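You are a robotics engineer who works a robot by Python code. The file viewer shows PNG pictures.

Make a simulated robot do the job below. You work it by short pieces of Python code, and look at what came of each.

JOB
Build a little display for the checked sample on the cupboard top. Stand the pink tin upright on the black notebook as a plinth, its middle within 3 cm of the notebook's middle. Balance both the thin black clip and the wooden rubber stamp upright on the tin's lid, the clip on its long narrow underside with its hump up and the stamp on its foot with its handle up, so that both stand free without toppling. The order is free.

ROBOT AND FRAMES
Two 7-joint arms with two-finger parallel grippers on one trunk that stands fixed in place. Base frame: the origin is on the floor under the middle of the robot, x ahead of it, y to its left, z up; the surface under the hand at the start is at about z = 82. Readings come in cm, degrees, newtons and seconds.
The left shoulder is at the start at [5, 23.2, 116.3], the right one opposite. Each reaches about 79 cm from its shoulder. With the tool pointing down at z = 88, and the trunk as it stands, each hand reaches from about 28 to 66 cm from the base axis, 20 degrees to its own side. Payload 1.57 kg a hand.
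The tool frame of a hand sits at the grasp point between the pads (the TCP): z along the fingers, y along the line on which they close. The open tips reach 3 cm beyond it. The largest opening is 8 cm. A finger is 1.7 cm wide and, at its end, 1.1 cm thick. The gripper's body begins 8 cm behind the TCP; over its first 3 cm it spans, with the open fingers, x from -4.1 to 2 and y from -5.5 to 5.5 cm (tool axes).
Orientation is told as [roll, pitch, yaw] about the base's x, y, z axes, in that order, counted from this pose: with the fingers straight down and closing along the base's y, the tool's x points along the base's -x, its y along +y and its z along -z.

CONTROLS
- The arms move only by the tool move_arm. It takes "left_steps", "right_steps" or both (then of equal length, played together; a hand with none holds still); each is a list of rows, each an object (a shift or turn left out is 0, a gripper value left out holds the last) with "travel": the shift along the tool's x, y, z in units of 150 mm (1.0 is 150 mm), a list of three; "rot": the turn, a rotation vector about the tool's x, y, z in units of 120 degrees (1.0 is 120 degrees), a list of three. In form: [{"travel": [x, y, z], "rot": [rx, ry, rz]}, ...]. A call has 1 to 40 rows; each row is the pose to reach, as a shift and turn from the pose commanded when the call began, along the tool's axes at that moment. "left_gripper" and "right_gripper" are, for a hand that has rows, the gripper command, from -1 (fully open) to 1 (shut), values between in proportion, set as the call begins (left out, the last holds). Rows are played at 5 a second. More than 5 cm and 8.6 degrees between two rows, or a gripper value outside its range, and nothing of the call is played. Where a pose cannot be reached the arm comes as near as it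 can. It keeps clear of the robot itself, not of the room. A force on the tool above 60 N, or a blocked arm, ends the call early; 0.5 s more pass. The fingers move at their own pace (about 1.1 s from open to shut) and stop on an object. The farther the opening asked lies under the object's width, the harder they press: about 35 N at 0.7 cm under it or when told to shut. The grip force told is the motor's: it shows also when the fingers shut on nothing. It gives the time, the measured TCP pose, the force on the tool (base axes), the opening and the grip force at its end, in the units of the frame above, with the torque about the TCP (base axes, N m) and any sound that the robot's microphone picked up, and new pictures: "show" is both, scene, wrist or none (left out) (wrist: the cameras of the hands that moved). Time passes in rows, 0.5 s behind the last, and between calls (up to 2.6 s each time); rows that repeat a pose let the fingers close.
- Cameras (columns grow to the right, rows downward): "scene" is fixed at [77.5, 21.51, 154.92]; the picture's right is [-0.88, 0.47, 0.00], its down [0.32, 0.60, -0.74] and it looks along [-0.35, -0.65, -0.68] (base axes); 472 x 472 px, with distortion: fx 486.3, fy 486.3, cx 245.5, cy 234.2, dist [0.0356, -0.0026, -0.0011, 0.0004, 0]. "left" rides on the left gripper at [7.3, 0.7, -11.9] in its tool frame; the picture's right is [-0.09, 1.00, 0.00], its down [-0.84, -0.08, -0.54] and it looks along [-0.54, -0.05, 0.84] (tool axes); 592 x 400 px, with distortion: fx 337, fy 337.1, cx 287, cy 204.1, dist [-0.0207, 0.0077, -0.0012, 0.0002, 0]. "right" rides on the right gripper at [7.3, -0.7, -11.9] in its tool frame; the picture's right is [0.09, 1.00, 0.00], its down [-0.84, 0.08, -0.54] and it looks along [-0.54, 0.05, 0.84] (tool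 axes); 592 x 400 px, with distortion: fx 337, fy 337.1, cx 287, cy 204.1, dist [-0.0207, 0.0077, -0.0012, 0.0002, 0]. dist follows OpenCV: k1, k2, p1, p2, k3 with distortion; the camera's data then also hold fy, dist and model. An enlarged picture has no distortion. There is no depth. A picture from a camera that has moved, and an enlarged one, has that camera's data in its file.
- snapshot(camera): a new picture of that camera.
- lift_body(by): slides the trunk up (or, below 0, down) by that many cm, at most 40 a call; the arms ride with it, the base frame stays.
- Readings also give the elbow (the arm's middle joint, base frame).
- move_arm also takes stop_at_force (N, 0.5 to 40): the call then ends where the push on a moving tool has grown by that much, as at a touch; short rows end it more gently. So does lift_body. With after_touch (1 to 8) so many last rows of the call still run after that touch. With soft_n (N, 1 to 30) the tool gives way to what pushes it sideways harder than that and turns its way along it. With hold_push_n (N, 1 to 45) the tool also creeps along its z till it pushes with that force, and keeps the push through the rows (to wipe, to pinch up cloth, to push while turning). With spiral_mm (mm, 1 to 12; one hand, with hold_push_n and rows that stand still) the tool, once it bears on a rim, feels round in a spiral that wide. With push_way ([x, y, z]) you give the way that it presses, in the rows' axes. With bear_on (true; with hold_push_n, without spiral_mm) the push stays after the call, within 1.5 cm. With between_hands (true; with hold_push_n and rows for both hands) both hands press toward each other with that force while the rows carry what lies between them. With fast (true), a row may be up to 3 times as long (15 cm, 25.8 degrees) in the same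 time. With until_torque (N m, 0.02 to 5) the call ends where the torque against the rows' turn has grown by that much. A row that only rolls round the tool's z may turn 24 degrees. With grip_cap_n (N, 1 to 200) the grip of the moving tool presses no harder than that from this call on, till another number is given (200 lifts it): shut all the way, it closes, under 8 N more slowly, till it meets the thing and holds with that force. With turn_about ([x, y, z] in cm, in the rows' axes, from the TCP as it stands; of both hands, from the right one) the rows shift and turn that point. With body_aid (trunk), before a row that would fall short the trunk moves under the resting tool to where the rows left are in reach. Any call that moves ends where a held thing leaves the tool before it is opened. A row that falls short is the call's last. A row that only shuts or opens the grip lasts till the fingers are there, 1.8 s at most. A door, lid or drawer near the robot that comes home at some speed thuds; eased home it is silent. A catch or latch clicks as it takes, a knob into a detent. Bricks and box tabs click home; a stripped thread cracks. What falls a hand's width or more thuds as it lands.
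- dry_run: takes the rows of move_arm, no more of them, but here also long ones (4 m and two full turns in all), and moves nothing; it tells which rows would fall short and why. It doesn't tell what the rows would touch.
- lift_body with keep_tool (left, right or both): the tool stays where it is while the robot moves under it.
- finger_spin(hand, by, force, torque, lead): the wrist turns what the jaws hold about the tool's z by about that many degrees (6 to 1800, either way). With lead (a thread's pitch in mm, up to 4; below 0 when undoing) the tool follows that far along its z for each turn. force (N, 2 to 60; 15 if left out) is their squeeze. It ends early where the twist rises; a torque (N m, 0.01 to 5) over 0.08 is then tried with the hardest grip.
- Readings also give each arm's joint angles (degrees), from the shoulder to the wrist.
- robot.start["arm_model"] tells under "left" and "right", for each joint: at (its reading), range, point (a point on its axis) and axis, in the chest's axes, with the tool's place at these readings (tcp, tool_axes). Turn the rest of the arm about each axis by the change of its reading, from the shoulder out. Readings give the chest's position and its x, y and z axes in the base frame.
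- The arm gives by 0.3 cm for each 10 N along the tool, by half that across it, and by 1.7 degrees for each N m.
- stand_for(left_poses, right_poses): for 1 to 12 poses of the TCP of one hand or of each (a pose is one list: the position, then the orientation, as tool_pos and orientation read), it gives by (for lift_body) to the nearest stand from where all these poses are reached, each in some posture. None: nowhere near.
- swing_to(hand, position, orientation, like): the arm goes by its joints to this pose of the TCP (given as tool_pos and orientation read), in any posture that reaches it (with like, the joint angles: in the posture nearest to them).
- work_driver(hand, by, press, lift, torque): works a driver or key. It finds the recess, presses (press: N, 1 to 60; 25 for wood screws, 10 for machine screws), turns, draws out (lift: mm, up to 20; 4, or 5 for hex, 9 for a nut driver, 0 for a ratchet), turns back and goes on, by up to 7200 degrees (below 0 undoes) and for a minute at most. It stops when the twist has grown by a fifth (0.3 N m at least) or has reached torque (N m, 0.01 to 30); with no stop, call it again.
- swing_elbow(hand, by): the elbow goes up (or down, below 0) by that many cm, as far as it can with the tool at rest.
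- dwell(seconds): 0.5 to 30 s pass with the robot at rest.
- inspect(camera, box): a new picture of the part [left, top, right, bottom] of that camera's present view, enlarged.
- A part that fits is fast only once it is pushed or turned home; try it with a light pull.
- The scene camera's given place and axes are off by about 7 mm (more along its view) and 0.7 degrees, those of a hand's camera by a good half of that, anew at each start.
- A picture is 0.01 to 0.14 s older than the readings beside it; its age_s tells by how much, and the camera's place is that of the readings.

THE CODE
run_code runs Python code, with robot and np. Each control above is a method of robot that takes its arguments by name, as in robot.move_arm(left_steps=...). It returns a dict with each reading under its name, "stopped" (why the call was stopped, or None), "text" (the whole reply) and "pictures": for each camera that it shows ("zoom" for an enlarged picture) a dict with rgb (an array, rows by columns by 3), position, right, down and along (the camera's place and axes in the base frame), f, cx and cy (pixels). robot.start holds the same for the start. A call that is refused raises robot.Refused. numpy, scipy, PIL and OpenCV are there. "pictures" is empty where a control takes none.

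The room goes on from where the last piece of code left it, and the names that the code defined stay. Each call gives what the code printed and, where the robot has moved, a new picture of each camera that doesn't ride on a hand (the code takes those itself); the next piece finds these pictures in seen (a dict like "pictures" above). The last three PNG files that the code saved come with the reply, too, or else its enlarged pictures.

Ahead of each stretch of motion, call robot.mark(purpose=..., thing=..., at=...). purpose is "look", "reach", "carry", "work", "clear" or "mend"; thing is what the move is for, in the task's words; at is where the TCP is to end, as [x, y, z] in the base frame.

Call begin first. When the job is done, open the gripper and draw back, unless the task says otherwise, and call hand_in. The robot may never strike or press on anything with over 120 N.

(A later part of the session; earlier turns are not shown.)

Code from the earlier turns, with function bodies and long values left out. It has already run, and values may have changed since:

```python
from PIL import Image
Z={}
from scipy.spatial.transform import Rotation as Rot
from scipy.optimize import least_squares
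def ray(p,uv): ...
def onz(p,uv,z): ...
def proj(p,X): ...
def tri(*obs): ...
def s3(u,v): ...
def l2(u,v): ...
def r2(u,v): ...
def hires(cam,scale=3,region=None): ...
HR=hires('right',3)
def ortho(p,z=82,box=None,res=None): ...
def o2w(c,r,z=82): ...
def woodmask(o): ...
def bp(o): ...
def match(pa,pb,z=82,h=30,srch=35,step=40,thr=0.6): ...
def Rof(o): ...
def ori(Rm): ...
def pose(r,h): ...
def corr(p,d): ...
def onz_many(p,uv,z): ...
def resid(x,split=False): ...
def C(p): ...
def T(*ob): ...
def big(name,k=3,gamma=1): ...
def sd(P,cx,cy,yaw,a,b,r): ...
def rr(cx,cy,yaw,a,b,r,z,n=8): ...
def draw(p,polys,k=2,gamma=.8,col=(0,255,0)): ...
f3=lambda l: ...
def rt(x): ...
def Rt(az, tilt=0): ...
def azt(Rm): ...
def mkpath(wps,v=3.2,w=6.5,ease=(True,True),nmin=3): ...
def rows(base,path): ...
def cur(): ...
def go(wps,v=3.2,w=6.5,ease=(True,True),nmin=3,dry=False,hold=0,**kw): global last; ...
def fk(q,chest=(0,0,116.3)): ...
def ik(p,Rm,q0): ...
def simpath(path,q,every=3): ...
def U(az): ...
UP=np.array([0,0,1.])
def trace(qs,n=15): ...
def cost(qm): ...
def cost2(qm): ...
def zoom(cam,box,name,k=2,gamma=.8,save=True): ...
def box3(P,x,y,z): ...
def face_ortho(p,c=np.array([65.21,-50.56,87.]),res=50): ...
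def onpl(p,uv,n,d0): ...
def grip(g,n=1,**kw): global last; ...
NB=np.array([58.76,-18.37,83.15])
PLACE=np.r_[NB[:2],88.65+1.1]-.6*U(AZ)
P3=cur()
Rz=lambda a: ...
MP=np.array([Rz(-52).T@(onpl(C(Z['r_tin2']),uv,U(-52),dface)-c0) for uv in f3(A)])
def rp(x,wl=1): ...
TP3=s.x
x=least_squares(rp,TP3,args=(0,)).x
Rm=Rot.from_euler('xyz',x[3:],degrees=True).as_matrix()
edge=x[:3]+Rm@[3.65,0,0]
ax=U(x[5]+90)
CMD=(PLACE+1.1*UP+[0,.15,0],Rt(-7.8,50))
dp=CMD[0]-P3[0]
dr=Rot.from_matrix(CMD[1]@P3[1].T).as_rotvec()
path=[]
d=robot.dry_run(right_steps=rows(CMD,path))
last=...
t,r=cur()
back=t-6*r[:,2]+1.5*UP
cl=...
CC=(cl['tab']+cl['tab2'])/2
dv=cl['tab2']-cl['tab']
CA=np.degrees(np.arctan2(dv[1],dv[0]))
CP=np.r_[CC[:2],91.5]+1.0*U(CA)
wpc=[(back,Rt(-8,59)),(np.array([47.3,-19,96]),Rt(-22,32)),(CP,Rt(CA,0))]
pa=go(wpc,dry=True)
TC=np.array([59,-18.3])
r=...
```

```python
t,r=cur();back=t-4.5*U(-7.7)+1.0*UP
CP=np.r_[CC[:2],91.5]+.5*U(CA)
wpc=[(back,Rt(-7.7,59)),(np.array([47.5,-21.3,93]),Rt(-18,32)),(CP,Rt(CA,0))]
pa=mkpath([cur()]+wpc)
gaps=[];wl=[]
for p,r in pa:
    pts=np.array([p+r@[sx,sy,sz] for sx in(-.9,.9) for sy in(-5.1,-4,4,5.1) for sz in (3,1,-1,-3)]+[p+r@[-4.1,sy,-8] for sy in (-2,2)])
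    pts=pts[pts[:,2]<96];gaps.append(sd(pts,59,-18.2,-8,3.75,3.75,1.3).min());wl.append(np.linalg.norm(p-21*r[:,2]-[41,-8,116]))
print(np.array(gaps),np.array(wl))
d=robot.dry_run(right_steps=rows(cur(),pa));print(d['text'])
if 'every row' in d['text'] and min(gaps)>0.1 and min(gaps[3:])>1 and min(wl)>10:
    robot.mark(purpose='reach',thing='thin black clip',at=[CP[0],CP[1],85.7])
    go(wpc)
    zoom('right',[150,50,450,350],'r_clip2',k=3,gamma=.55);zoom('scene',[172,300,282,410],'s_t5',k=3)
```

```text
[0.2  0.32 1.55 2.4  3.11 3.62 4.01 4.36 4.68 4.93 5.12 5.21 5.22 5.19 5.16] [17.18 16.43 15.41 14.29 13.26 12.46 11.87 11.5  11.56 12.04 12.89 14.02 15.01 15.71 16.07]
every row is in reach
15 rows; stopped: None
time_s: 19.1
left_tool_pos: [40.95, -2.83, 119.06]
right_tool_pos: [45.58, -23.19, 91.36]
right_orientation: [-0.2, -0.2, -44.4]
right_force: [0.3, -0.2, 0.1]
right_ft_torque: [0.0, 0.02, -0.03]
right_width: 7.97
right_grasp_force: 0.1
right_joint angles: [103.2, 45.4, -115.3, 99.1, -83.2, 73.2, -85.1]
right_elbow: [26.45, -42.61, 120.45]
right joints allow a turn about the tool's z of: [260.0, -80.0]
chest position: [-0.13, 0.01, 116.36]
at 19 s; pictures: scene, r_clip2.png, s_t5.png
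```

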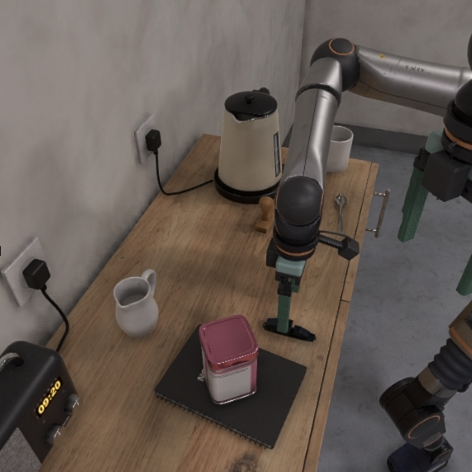

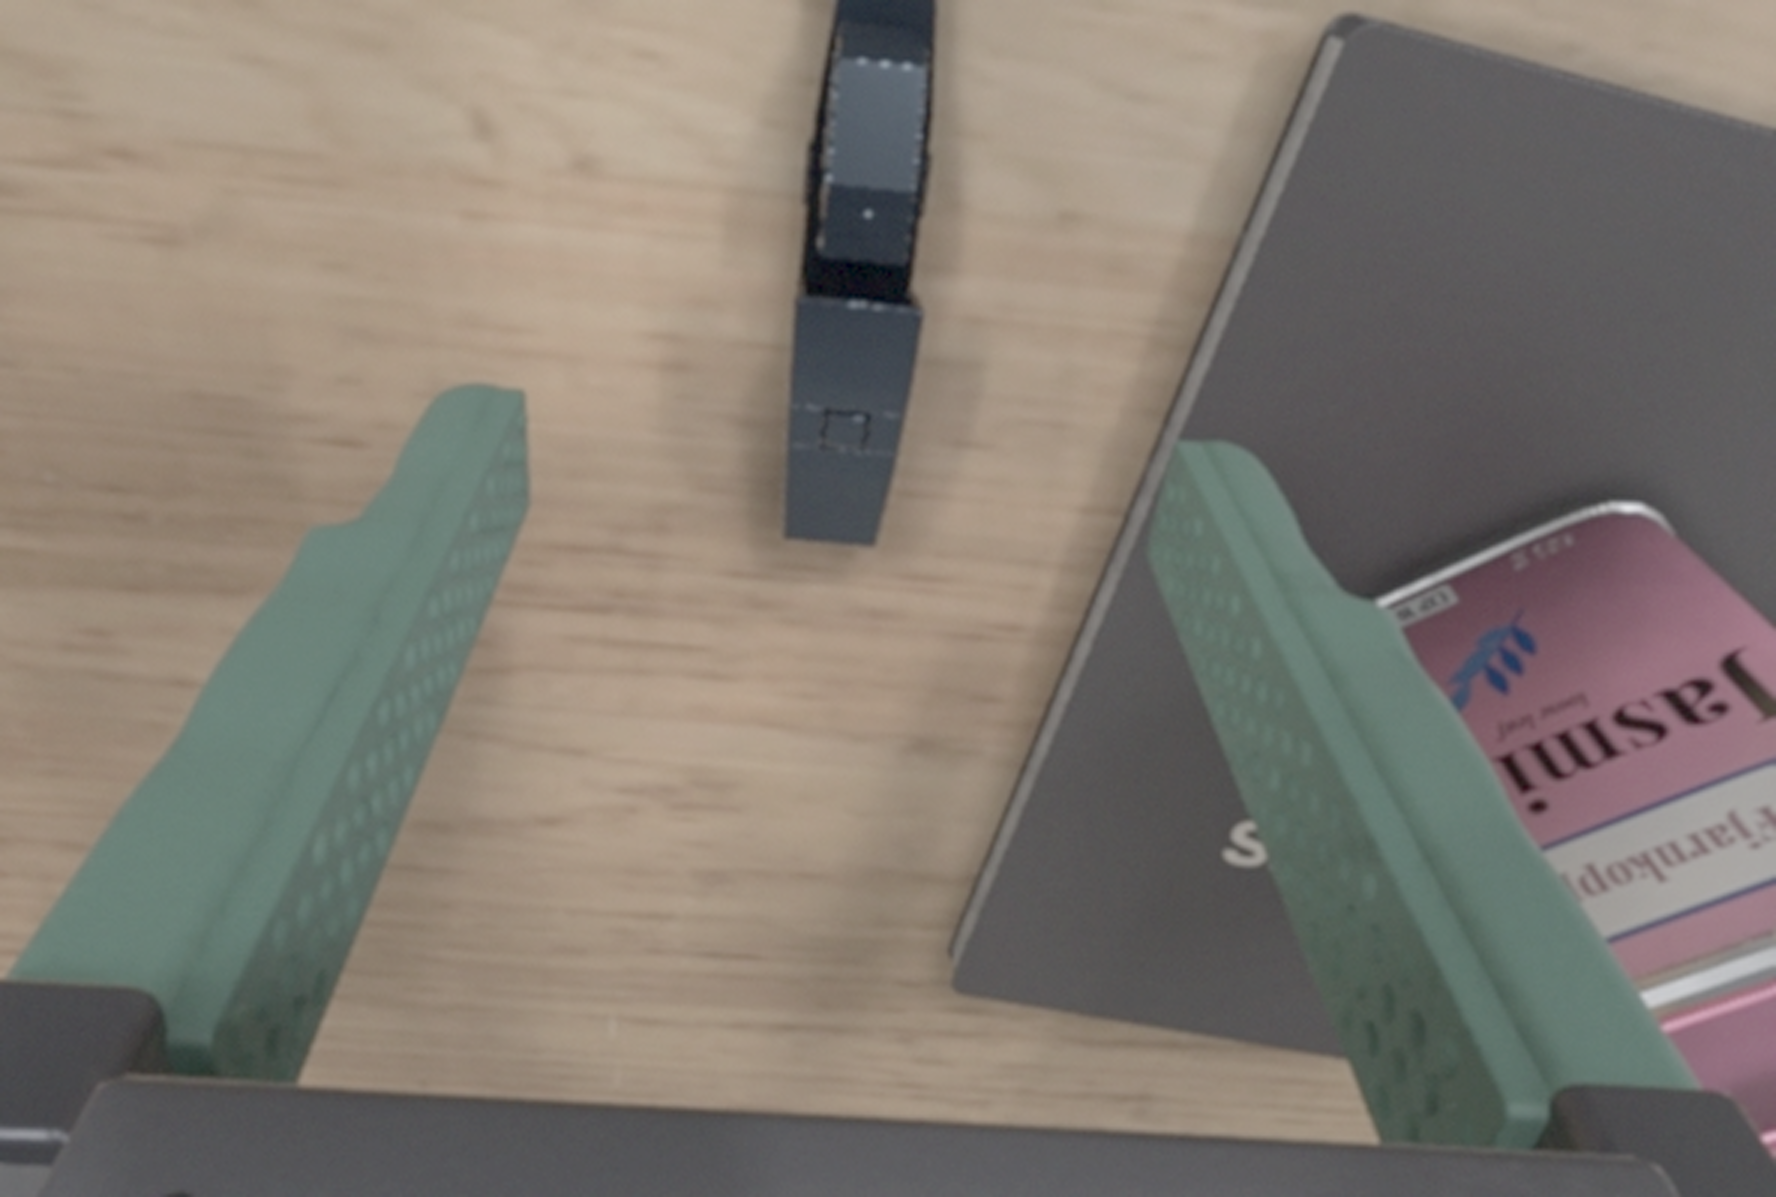

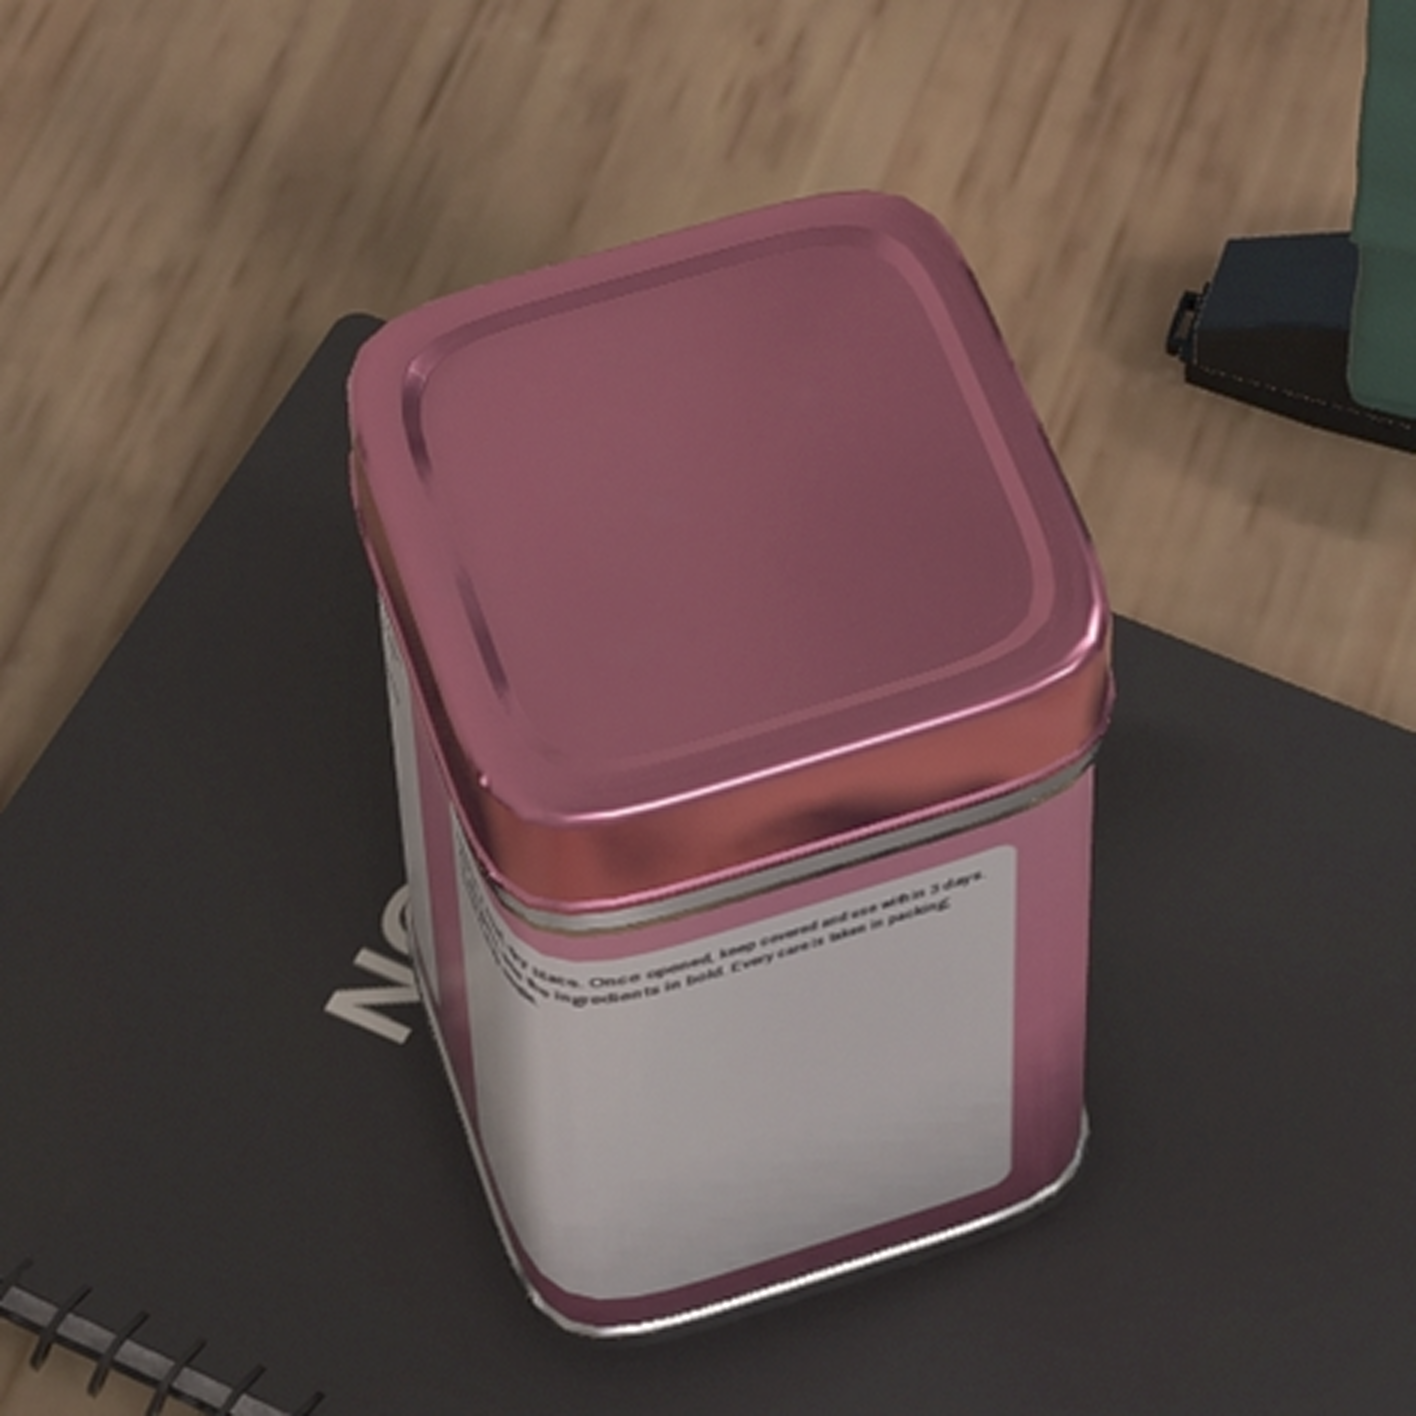

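```python
zoom('left',[130,150,230,280],'l_t5',k=2)
p=C(Z['r_clip2'])
for k,uv in zip(('c1','c2','btn'),f3([(798,298),(922,309),(846,430)])): print(k,Rz(CA).T@(onz(p,uv,cl[k][2])-CC*[1,1,0]))
lid5=f3([(349,385),(370,338),(430,301),(600,255),(750,214),(865,190),(910,200),(955,252),(1020,400),(1075,530),(1100,610),(1050,684),(900,735),(750,779),(600,820),(520,816),(482,780)])
bot=f3([(540,1310),(600,1339),(700,1319),(850,1270),(1000,1220),(1070,1183),(470,1150)])
def r5(x): return np.r_[[sd(onz(C(Z['s_t5']),uv,x[3]),*x[:3],3.7,3.7,1.35) for uv in lid5],[sd(onz(C(Z['s_t5']),uv,83.45),*x[:3],3.68,3.68,1.3) for uv in bot]]
s=least_squares(r5,[59,-18.2,-8,94.6]);print(s.x,s.fun);T5=s.x
print('off nb centre',np.linalg.norm(T5[:2]-NB[:2]))
print('i-dot',proj(p,Rz(T5[2])@MP[8]+[T5[0],T5[1],83.15])*3+1,'seen (1536,808)')
Image.fromarray(draw(Z['l_t5'],[rr(*T5[:3],3.7,3.7,1.35,T5[3])],2)).save('l_t5.png')
BALL=T(('s_stamp',(242,168)),('r_stamp',(252,185)))[0];print('ball',BALL,'dia',157/1894.6*((BALL-C(HR)['position'])@C(HR)['along']))
print(T(('s_stamp',(174,304)),('r_stamp',(328,322))),T(('s_stamp',(246,321)),('r_stamp',(420,246))),T(('s_stamp',(299,225)),('r_stamp',(243,-2))))
F=np.array([onz(C(Z['r_stamp']),uv,83.5) for uv in [(328,323),(422,246),(243,-3),(148,78)]]);print(F,F.mean(0),np.linalg.norm(F-np.roll(F,1,0),axis=1));d=F[0]-F[3]+F[1]-F[2];SA=np.degrees(np.arctan2(d[1],d[0]));print(SA)
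Image.fromarray(big('s_clip',3,.45)).save('t.png')
```

```text
c1 [-0.31 -0.78 84.77]
c2 [-0.32  1.05 84.76]
btn [ 1.76  0.14 84.7 ]
[ 59.32 -18.28  -8.01  94.84] [ 0.04  0.05  0.03  0.02  0.02  0.07  0.1   0.01  0.01 -0.01  0.02  0.04  0.07  0.06  0.04  0.12  0.04 -0.05 -0.03 -0.   -0.02 -0.04  0.07  0.04]
off nb centre 0.5715326525577439
i-dot [[1538.34  806.28]] seen (1536,808)
ball [ 34.37 -51.    88.07] dia 3.207432057808721
(array([ 37.65, -50.1 ,  83.35]), array([0.01, 0.01])) (array([ 35.78, -47.95,  83.45]), array([0.06, 0.06])) (array([ 31.24, -51.87,  83.51]), array([0.06, 0.06]))
[[ 37.65 -50.09  83.5 ]
 [ 35.81 -47.94  83.5 ]
 [ 31.27 -51.91  83.5 ]
 [ 32.99 -54.02  83.5 ]] [ 34.43 -50.99  83.5 ] [6.1  2.83 6.03 2.73]
40.65606427975399
at 19 s; pictures: l_t5.png, t.png
```

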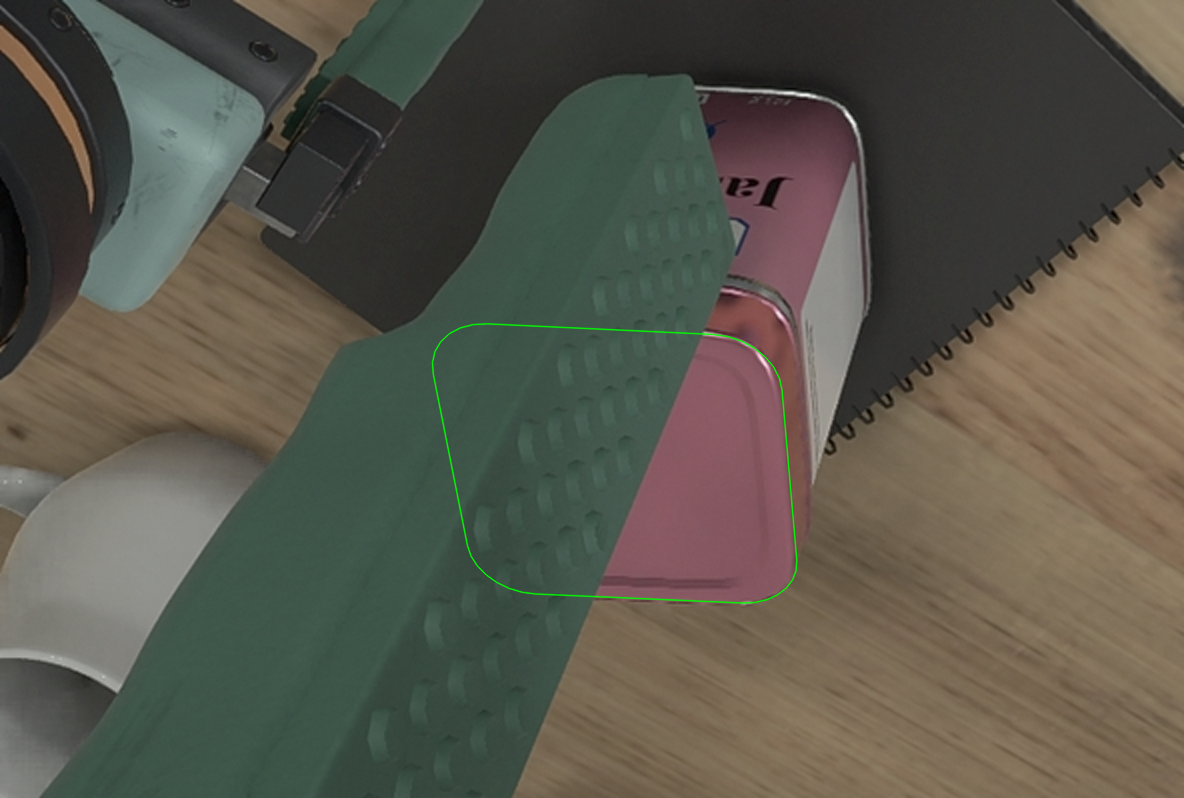

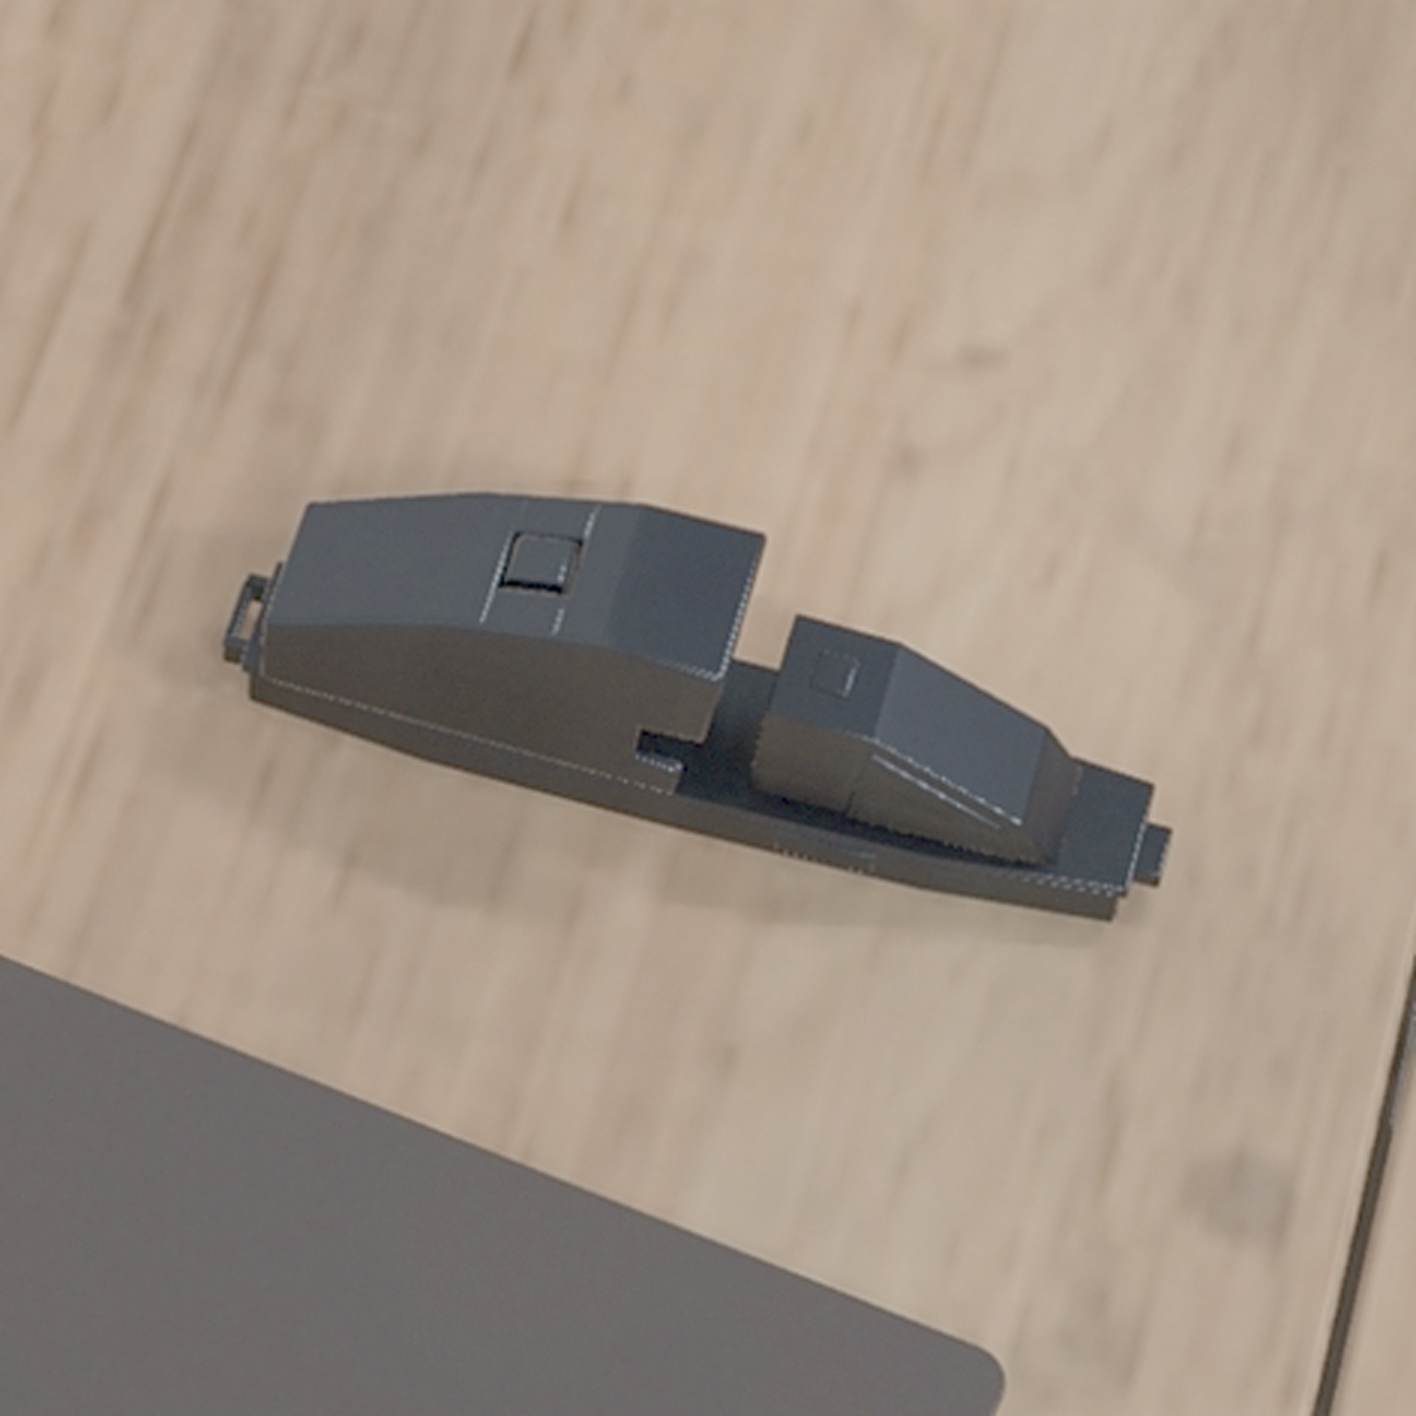

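```python
CC2=CC+.08*U(CA)+.12*U(CA+90)
GC=np.r_[CC2[:2],85.75]+.55*U(CA)
robot.mark(purpose='reach',thing='thin black clip',at=GC.tolist())
go([(GC,Rt(CA,0))],v=1.6,right_gripper=0.0)
e=Rz(CA).T@(cur()[0]-GC);print('err',e)
if abs(e[1])<.3 and abs(e[2])<.35 and last['stopped'] is None:
    grip(1,grip_cap_n=15)
PC=cur()
zoom('right',[150,20,450,320],'r_clip3',k=2,gamma=.55);zoom('scene',[240,280,340,380],'s_a',k=2,gamma=.6)
```

```text
7 rows; stopped: None
time_s: 20.8
left_tool_pos: [40.95, -2.84, 119.04]
right_tool_pos: [45.67, -23.02, 85.66]
right_orientation: [0.0, -0.1, -44.7]
right_force: [-0.3, 0.8, -0.3]
right_ft_torque: [0.01, -0.04, -0.01]
right_width: 3.99
right_grasp_force: 0.0
right_joint angles: [96.9, 43.0, -118.3, 95.8, -87.0, 66.1, -84.3]
right_elbow: [27.32, -42.04, 118.13]
right joints allow a turn about the tool's z of: [260.0, -80.0]
chest position: [-0.05, -0.07, 116.42]
err [-0.03 -0.04 -0.09]
stopped None
time_s: 22.4
right_tool_pos: [45.68, -23.02, 85.66]
right_orientation: [0.0, -0.1, -44.7]
right_force: [-0.1, -0.2, -0.4]
right_mean force: [0.09, 0.02, -0.11]
right_ft_torque: [0.01, 0.0, -0.01]
right_width: 1.9
right_grasp_force: 13.1
right_joint angles: [96.9, 43.0, -118.3, 95.8, -87.1, 66.1, -84.3]
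right_elbow: [27.32, -42.04, 118.13]
right joints allow a turn about the tool's z of: [260.0, -80.0]
at 22 s; pictures: scene, r_clip3.png, s_a.png
```

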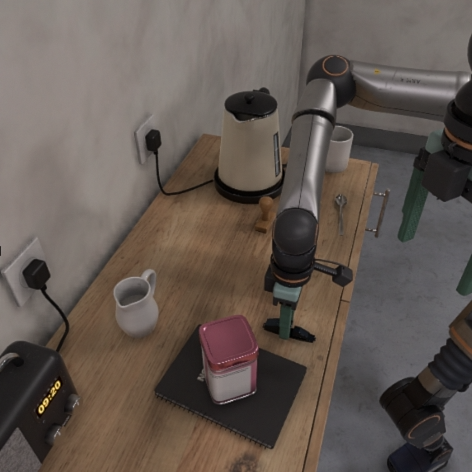

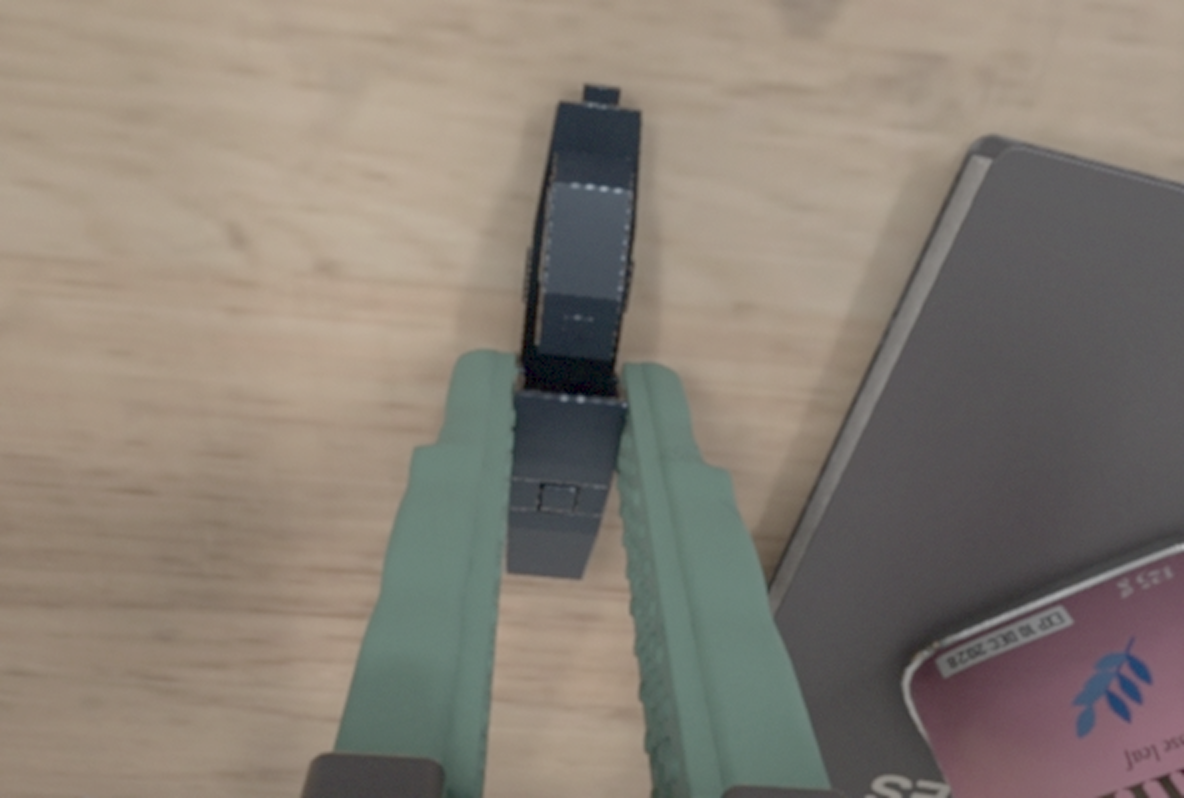

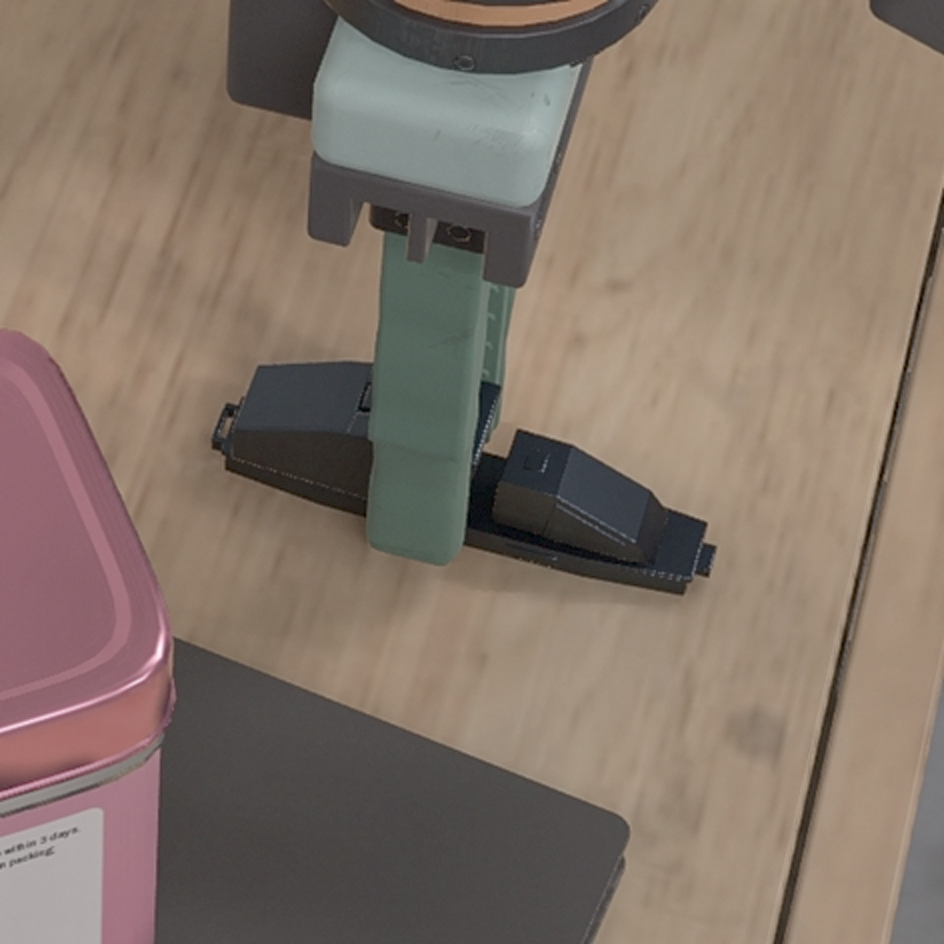

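```python
TCN=np.r_[T5[:2],0];AZ=-8
PCL=TCN+.35*U(AZ)+1.85*U(AZ+90)+98.35*UP
wp=[(np.array([45.8,-23,90.]),Rt(CA,0)),(np.array([48.3,-21.8,99.6]),Rt(-34,0)),(np.array([55,-18.3,101.8]),Rt(-15,0)),(PCL+1.5*UP,Rt(AZ,0))]
d=robot.dry_run(right_steps=rows(cur(),mkpath([cur()]+wp+[(PCL,Rt(AZ,0)),(PCL+5*UP,Rt(AZ,0))])));print(d['text'])
if 'every row' in d['text']:
    robot.mark(purpose='carry',thing='thin black clip',at=PCL.tolist())
    go(wp,v=2.6);print(PCL)
    t,r=cur();cc=t+r@[.55,0,3.6]
    zoom('right',[150,20,450,320],'r_clip4',save=False);zoom('scene',[170,270,290,390],'s_a',k=2,gamma=.6)
    Image.fromarray(draw(Z['r_clip4'],[rr(*T5[:3],3.7,3.7,1.35,94.78)],2,.55)).save('t.png')
```

```text
every row is in reach
14 rows; stopped: None
time_s: 25.7
left_tool_pos: [40.94, -2.83, 119.06]
right_tool_pos: [59.77, -16.62, 100.0]
right_orientation: [0.2, 0.0, -8.2]
right_force: [0.1, 0.6, 0.2]
right_ft_torque: [0.04, -0.02, 0.02]
right_width: 1.9
right_grasp_force: 13.1
right_joint angles: [100.2, 13.5, -104.9, 42.6, -73.9, 88.9, -144.1]
right_elbow: [33.62, -28.29, 120.87]
right joints allow a turn about the tool's z of: [320.0, -20.0]
chest position: [0.05, -0.14, 116.36]
[ 59.93 -16.49  98.35]
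at 26 s; pictures: scene, s_a.png, t.png
```

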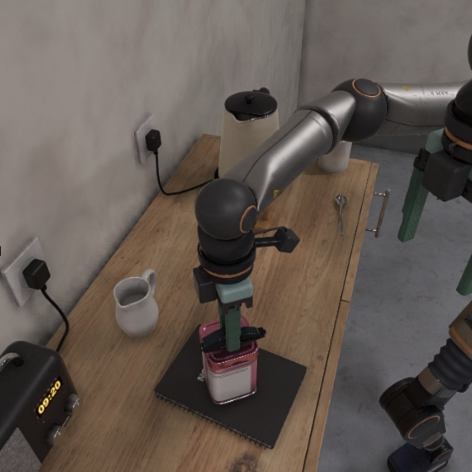

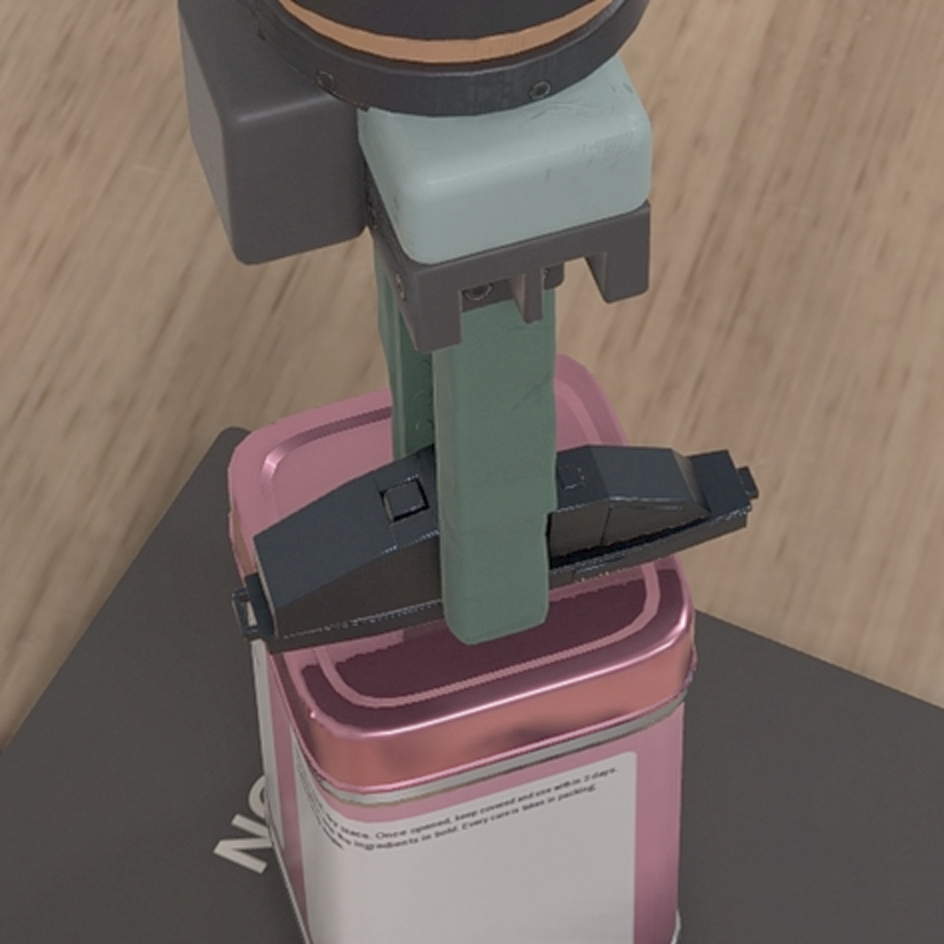

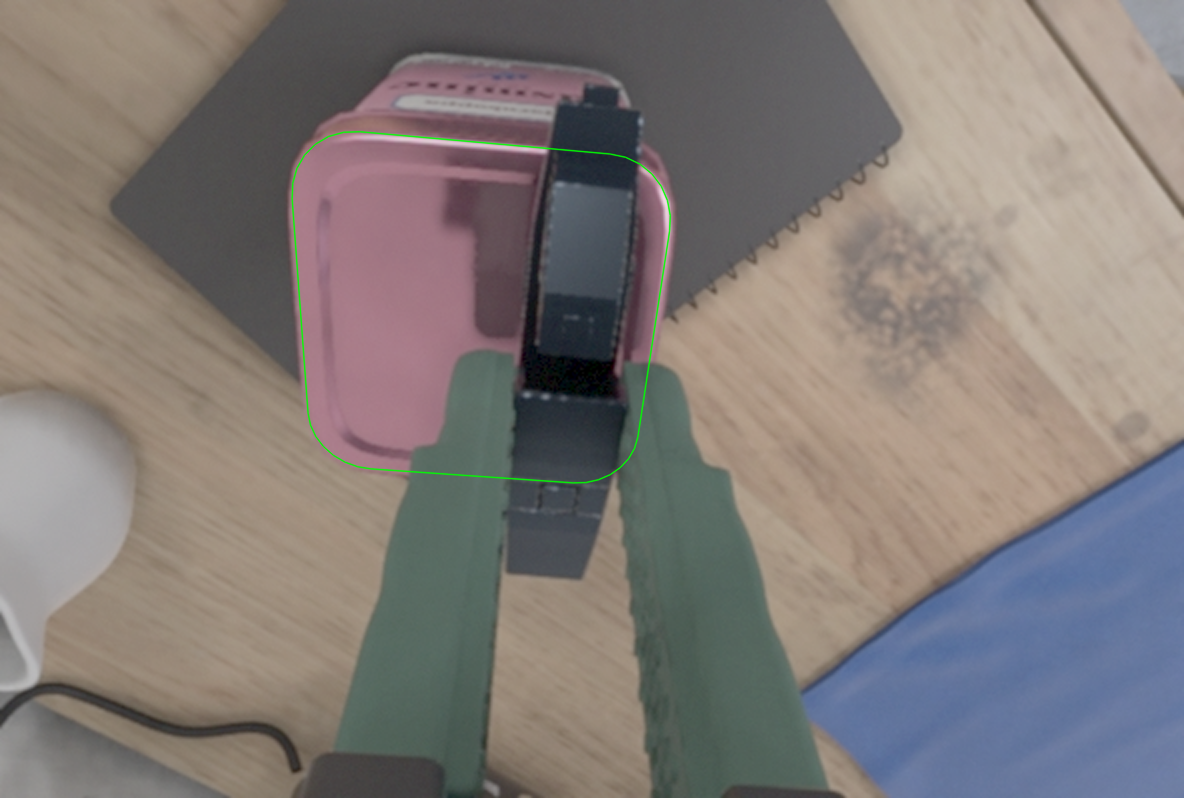

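```python
def lower(P,Rm,dzs,f=2):
    global last
    t,r=cur();path=[]
    for i,dz in enumerate(dzs):
        a=min(1,(i+1)/2);path.append((np.r_[t[:2]+(P[:2]-t[:2])*a,P[2]+dz],Rof(ori(r)+(ori(Rm)-ori(r))*a)))
    last=robot.move_arm(right_steps=rows((t,r),path),stop_at_force=f)
    print('stopped',last['stopped']);print('\n'.join(l for l in last['text'].split('\n') if not l.startswith(('left_','chest','trunk'))))
lower(PCL,Rt(AZ,0),[1.2,.75,.42,.22,.1,0,-.1,-.2,-.3,-.4])
zoom('right',[150,20,450,320],'r_a',gamma=.55);zoom('scene',[170,270,290,390],'s_a',k=2,gamma=.6);
```

```text
stopped stopped in row 6 (right hand): the force on the tool changed by as much as was asked; the commanded pose now lies on the row's line, as far along as the tool got
time_s: 27.4
right_tool_pos: [60.04, -16.5, 98.77]
right_orientation: [0.2, -0.1, -8.3]
right_force: [0.1, 0.4, 0.6]
right_ft_torque: [-0.04, 0.03, 0.0]
right_width: 1.9
right_grasp_force: 13.1
right_joint angles: [98.8, 12.9, -105.1, 41.5, -74.3, 87.8, -144.5]
right_elbow: [33.95, -27.63, 120.29]
right joints allow a turn about the tool's z of: [320.0, -20.0]
stopped in row 6 (right hand): the force on the tool changed by as much as was asked; the commanded pose now lies on the row's line, as far along as the tool got
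at 27 s; pictures: scene, r_a.png, s_a.png
```

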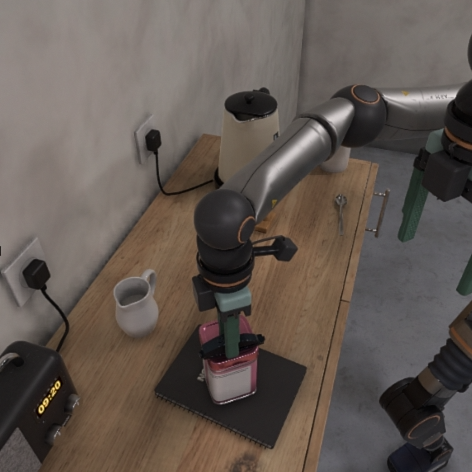

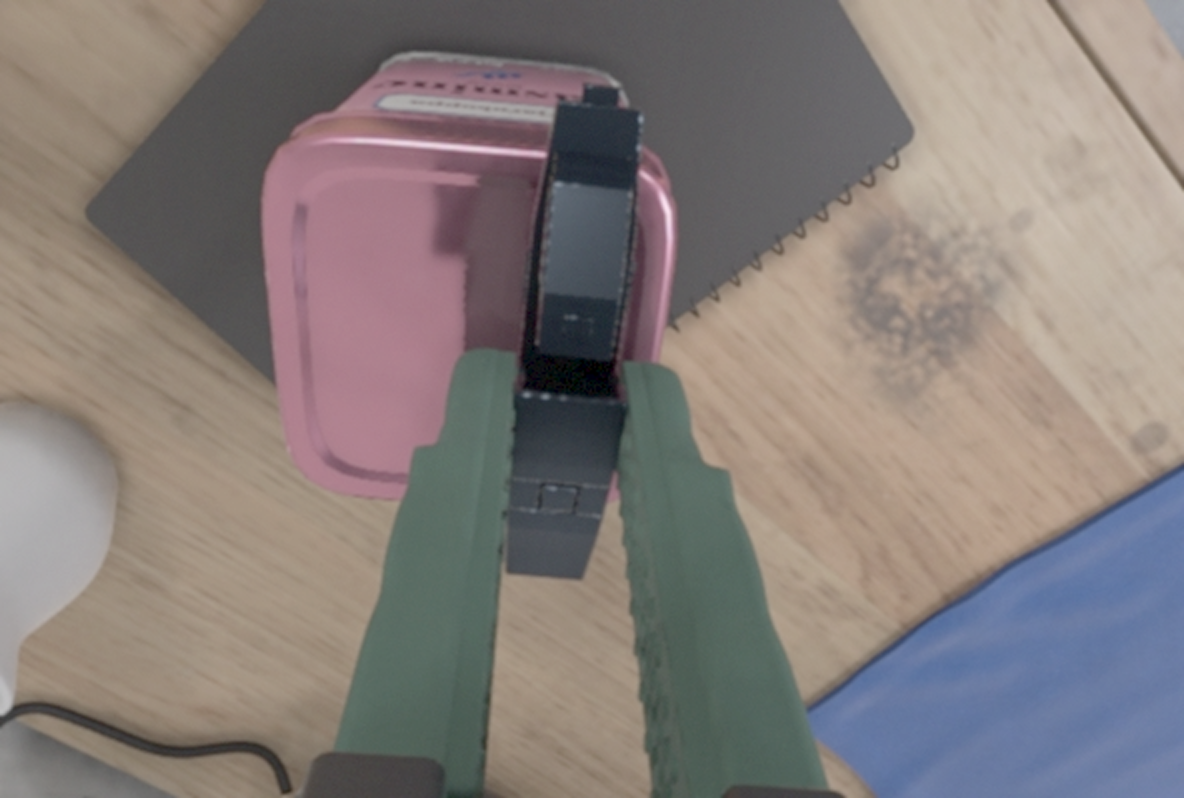

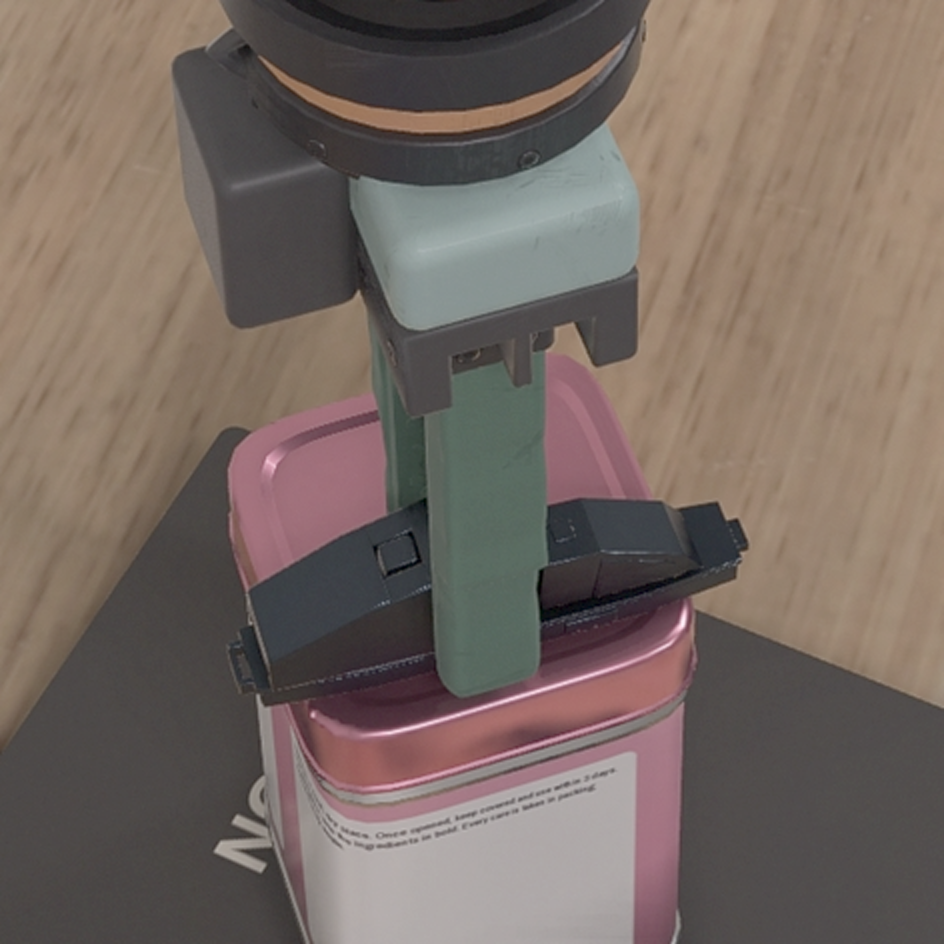

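```python
t,r=cur();ZC=t[2]
robot.mark(purpose='clear',thing='thin black clip',at=(t+4*UP).tolist())
grip(-0.3)
t,r=cur()
SY=SA-90;GS=np.r_[34.42,-50.99,89.4]
PST=TCN-1.45*U(AZ+90)+(89.4+ZC-PC[0][2])*UP
wps=[(t+3.8*UP,r),(np.array([54,-24,104.5]),Rt(-18,0)),(np.array([38,-46.3,100]),Rt(-44,0)),(GS+5*UP,Rt(SY,0))]
wpb=[(GS,Rt(SY,0)),(GS+4*UP,Rt(SY,0)),(np.array([42,-41,102]),Rt(-65,0)),(np.array([55,-25,105.5]),Rt(-92,0)),(PST+1.5*UP,Rt(AZ-90,0)),(PST,Rt(AZ-90,0)),(PST+6*UP,Rt(AZ-90,0))]
pa=go(wps+wpb,dry=True)
zoom('right',[150,20,450,320],'r_a',gamma=.55);zoom('scene',[170,270,290,390],'s_a',k=2,gamma=.6);
```

```text
stopped None
time_s: 28.2
right_tool_pos: [60.03, -16.49, 98.77]
right_orientation: [0.2, -0.1, -8.3]
right_force: [0.2, 0.0, -0.2]
right_mean force: [0.13, 0.14, 0.18]
right_ft_torque: [0.02, 0.02, 0.0]
right_width: 5.17
right_grasp_force: 0.1
right_joint angles: [98.8, 12.9, -105.1, 41.6, -74.3, 87.8, -144.5]
right_elbow: [33.95, -27.63, 120.29]
right joints allow a turn about the tool's z of: [320.0, -20.0]
37 every row is in reach
at 28 s; pictures: scene, r_a.png, s_a.png
```

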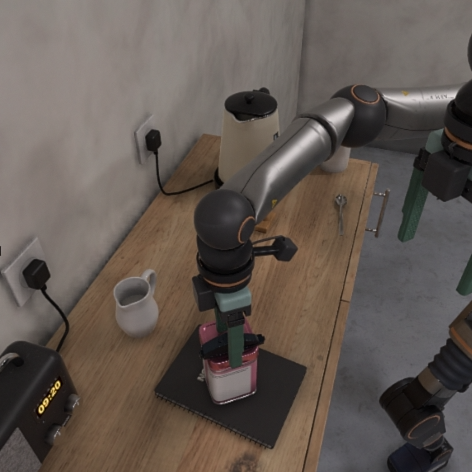

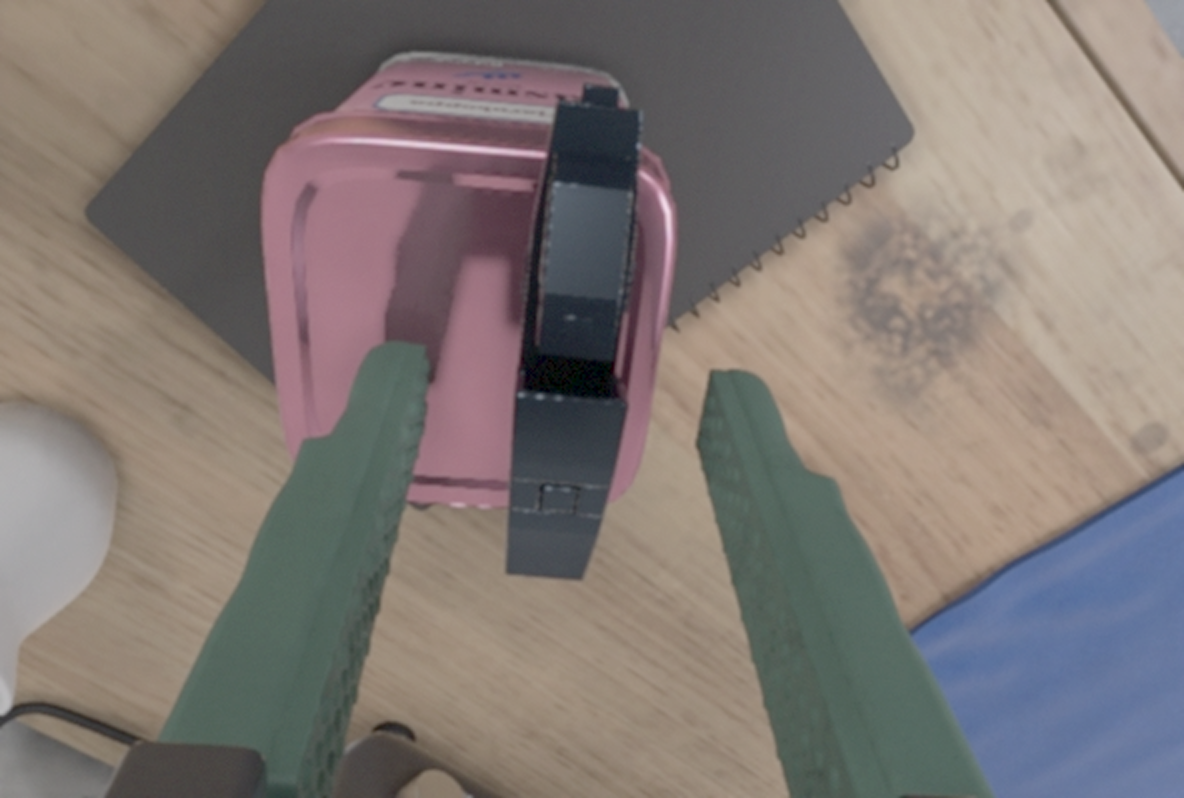

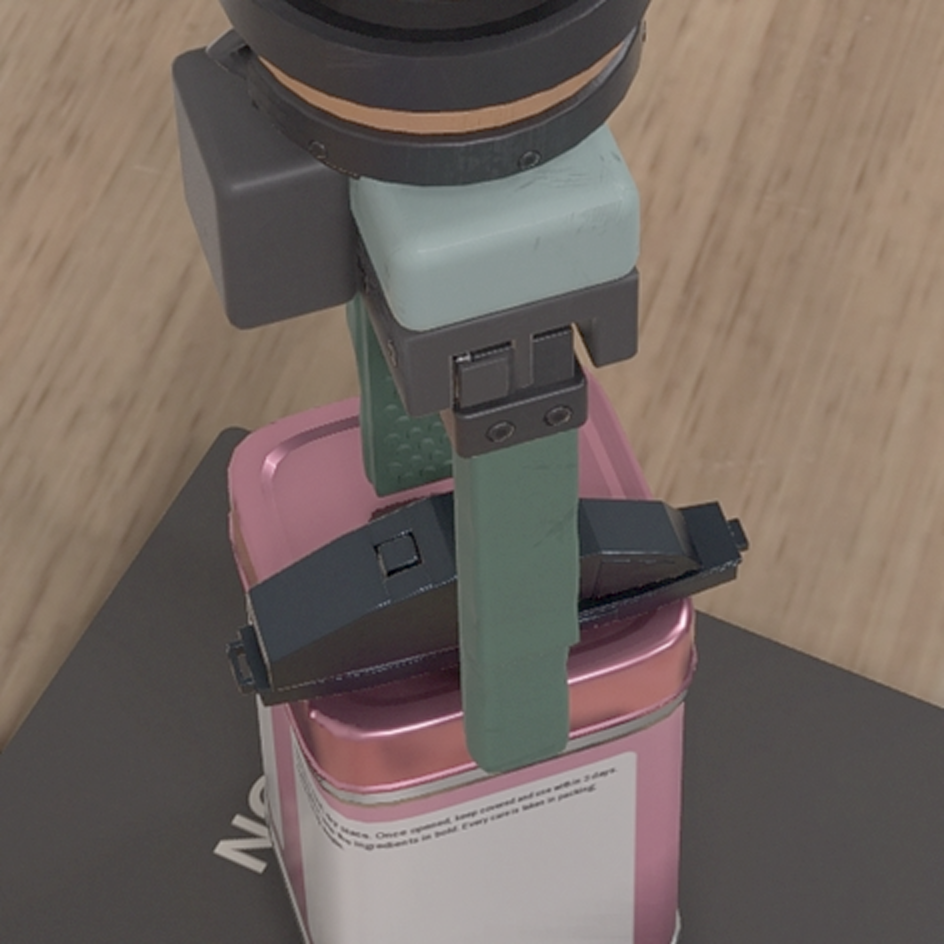

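```python
t,r=cur()
wps=[(t+4.6*UP,r),(np.array([54,-24,104.8]),Rt(-18,0)),(np.array([38,-46.3,100]),Rt(-44,0)),(GS+5*UP,Rt(SY,0))]
pa=mkpath([cur()]+wps,v=3.0);print([ (p-t).round(1) for p,_ in pa[:5]])
robot.mark(purpose='reach',thing='wooden rubber stamp',at=GS.tolist())
go(wps,v=3.0)
zoom('right',[150,20,450,320],'r_st2',k=3,gamma=.7);zoom('scene',[190,60,400,270],'s_a',k=2);
```

```text
[array([0. , 0. , 1.2]), array([0. , 0. , 3.5]), array([-0.2, -0.2,  4.9]), array([-1.7, -2. ,  5.5]), array([-3.9, -4.9,  5.9])]
20 rows; stopped: None
time_s: 32.6
left_tool_pos: [40.94, -2.83, 119.06]
right_tool_pos: [34.55, -51.24, 94.33]
right_orientation: [-0.1, 0.2, -48.8]
right_force: [0.5, -0.2, 0.3]
right_ft_torque: [-0.03, 0.01, -0.04]
right_width: 5.17
right_grasp_force: 0.1
right_joint angles: [109.6, 91.7, -110.8, 98.6, -90.7, 89.1, -124.1]
right_elbow: [6.45, -52.58, 116.12]
right joints allow a turn about the tool's z of: [290.0, -40.0]
chest position: [0.05, -0.15, 116.36]
at 33 s; pictures: scene, r_st2.png, s_a.png
```

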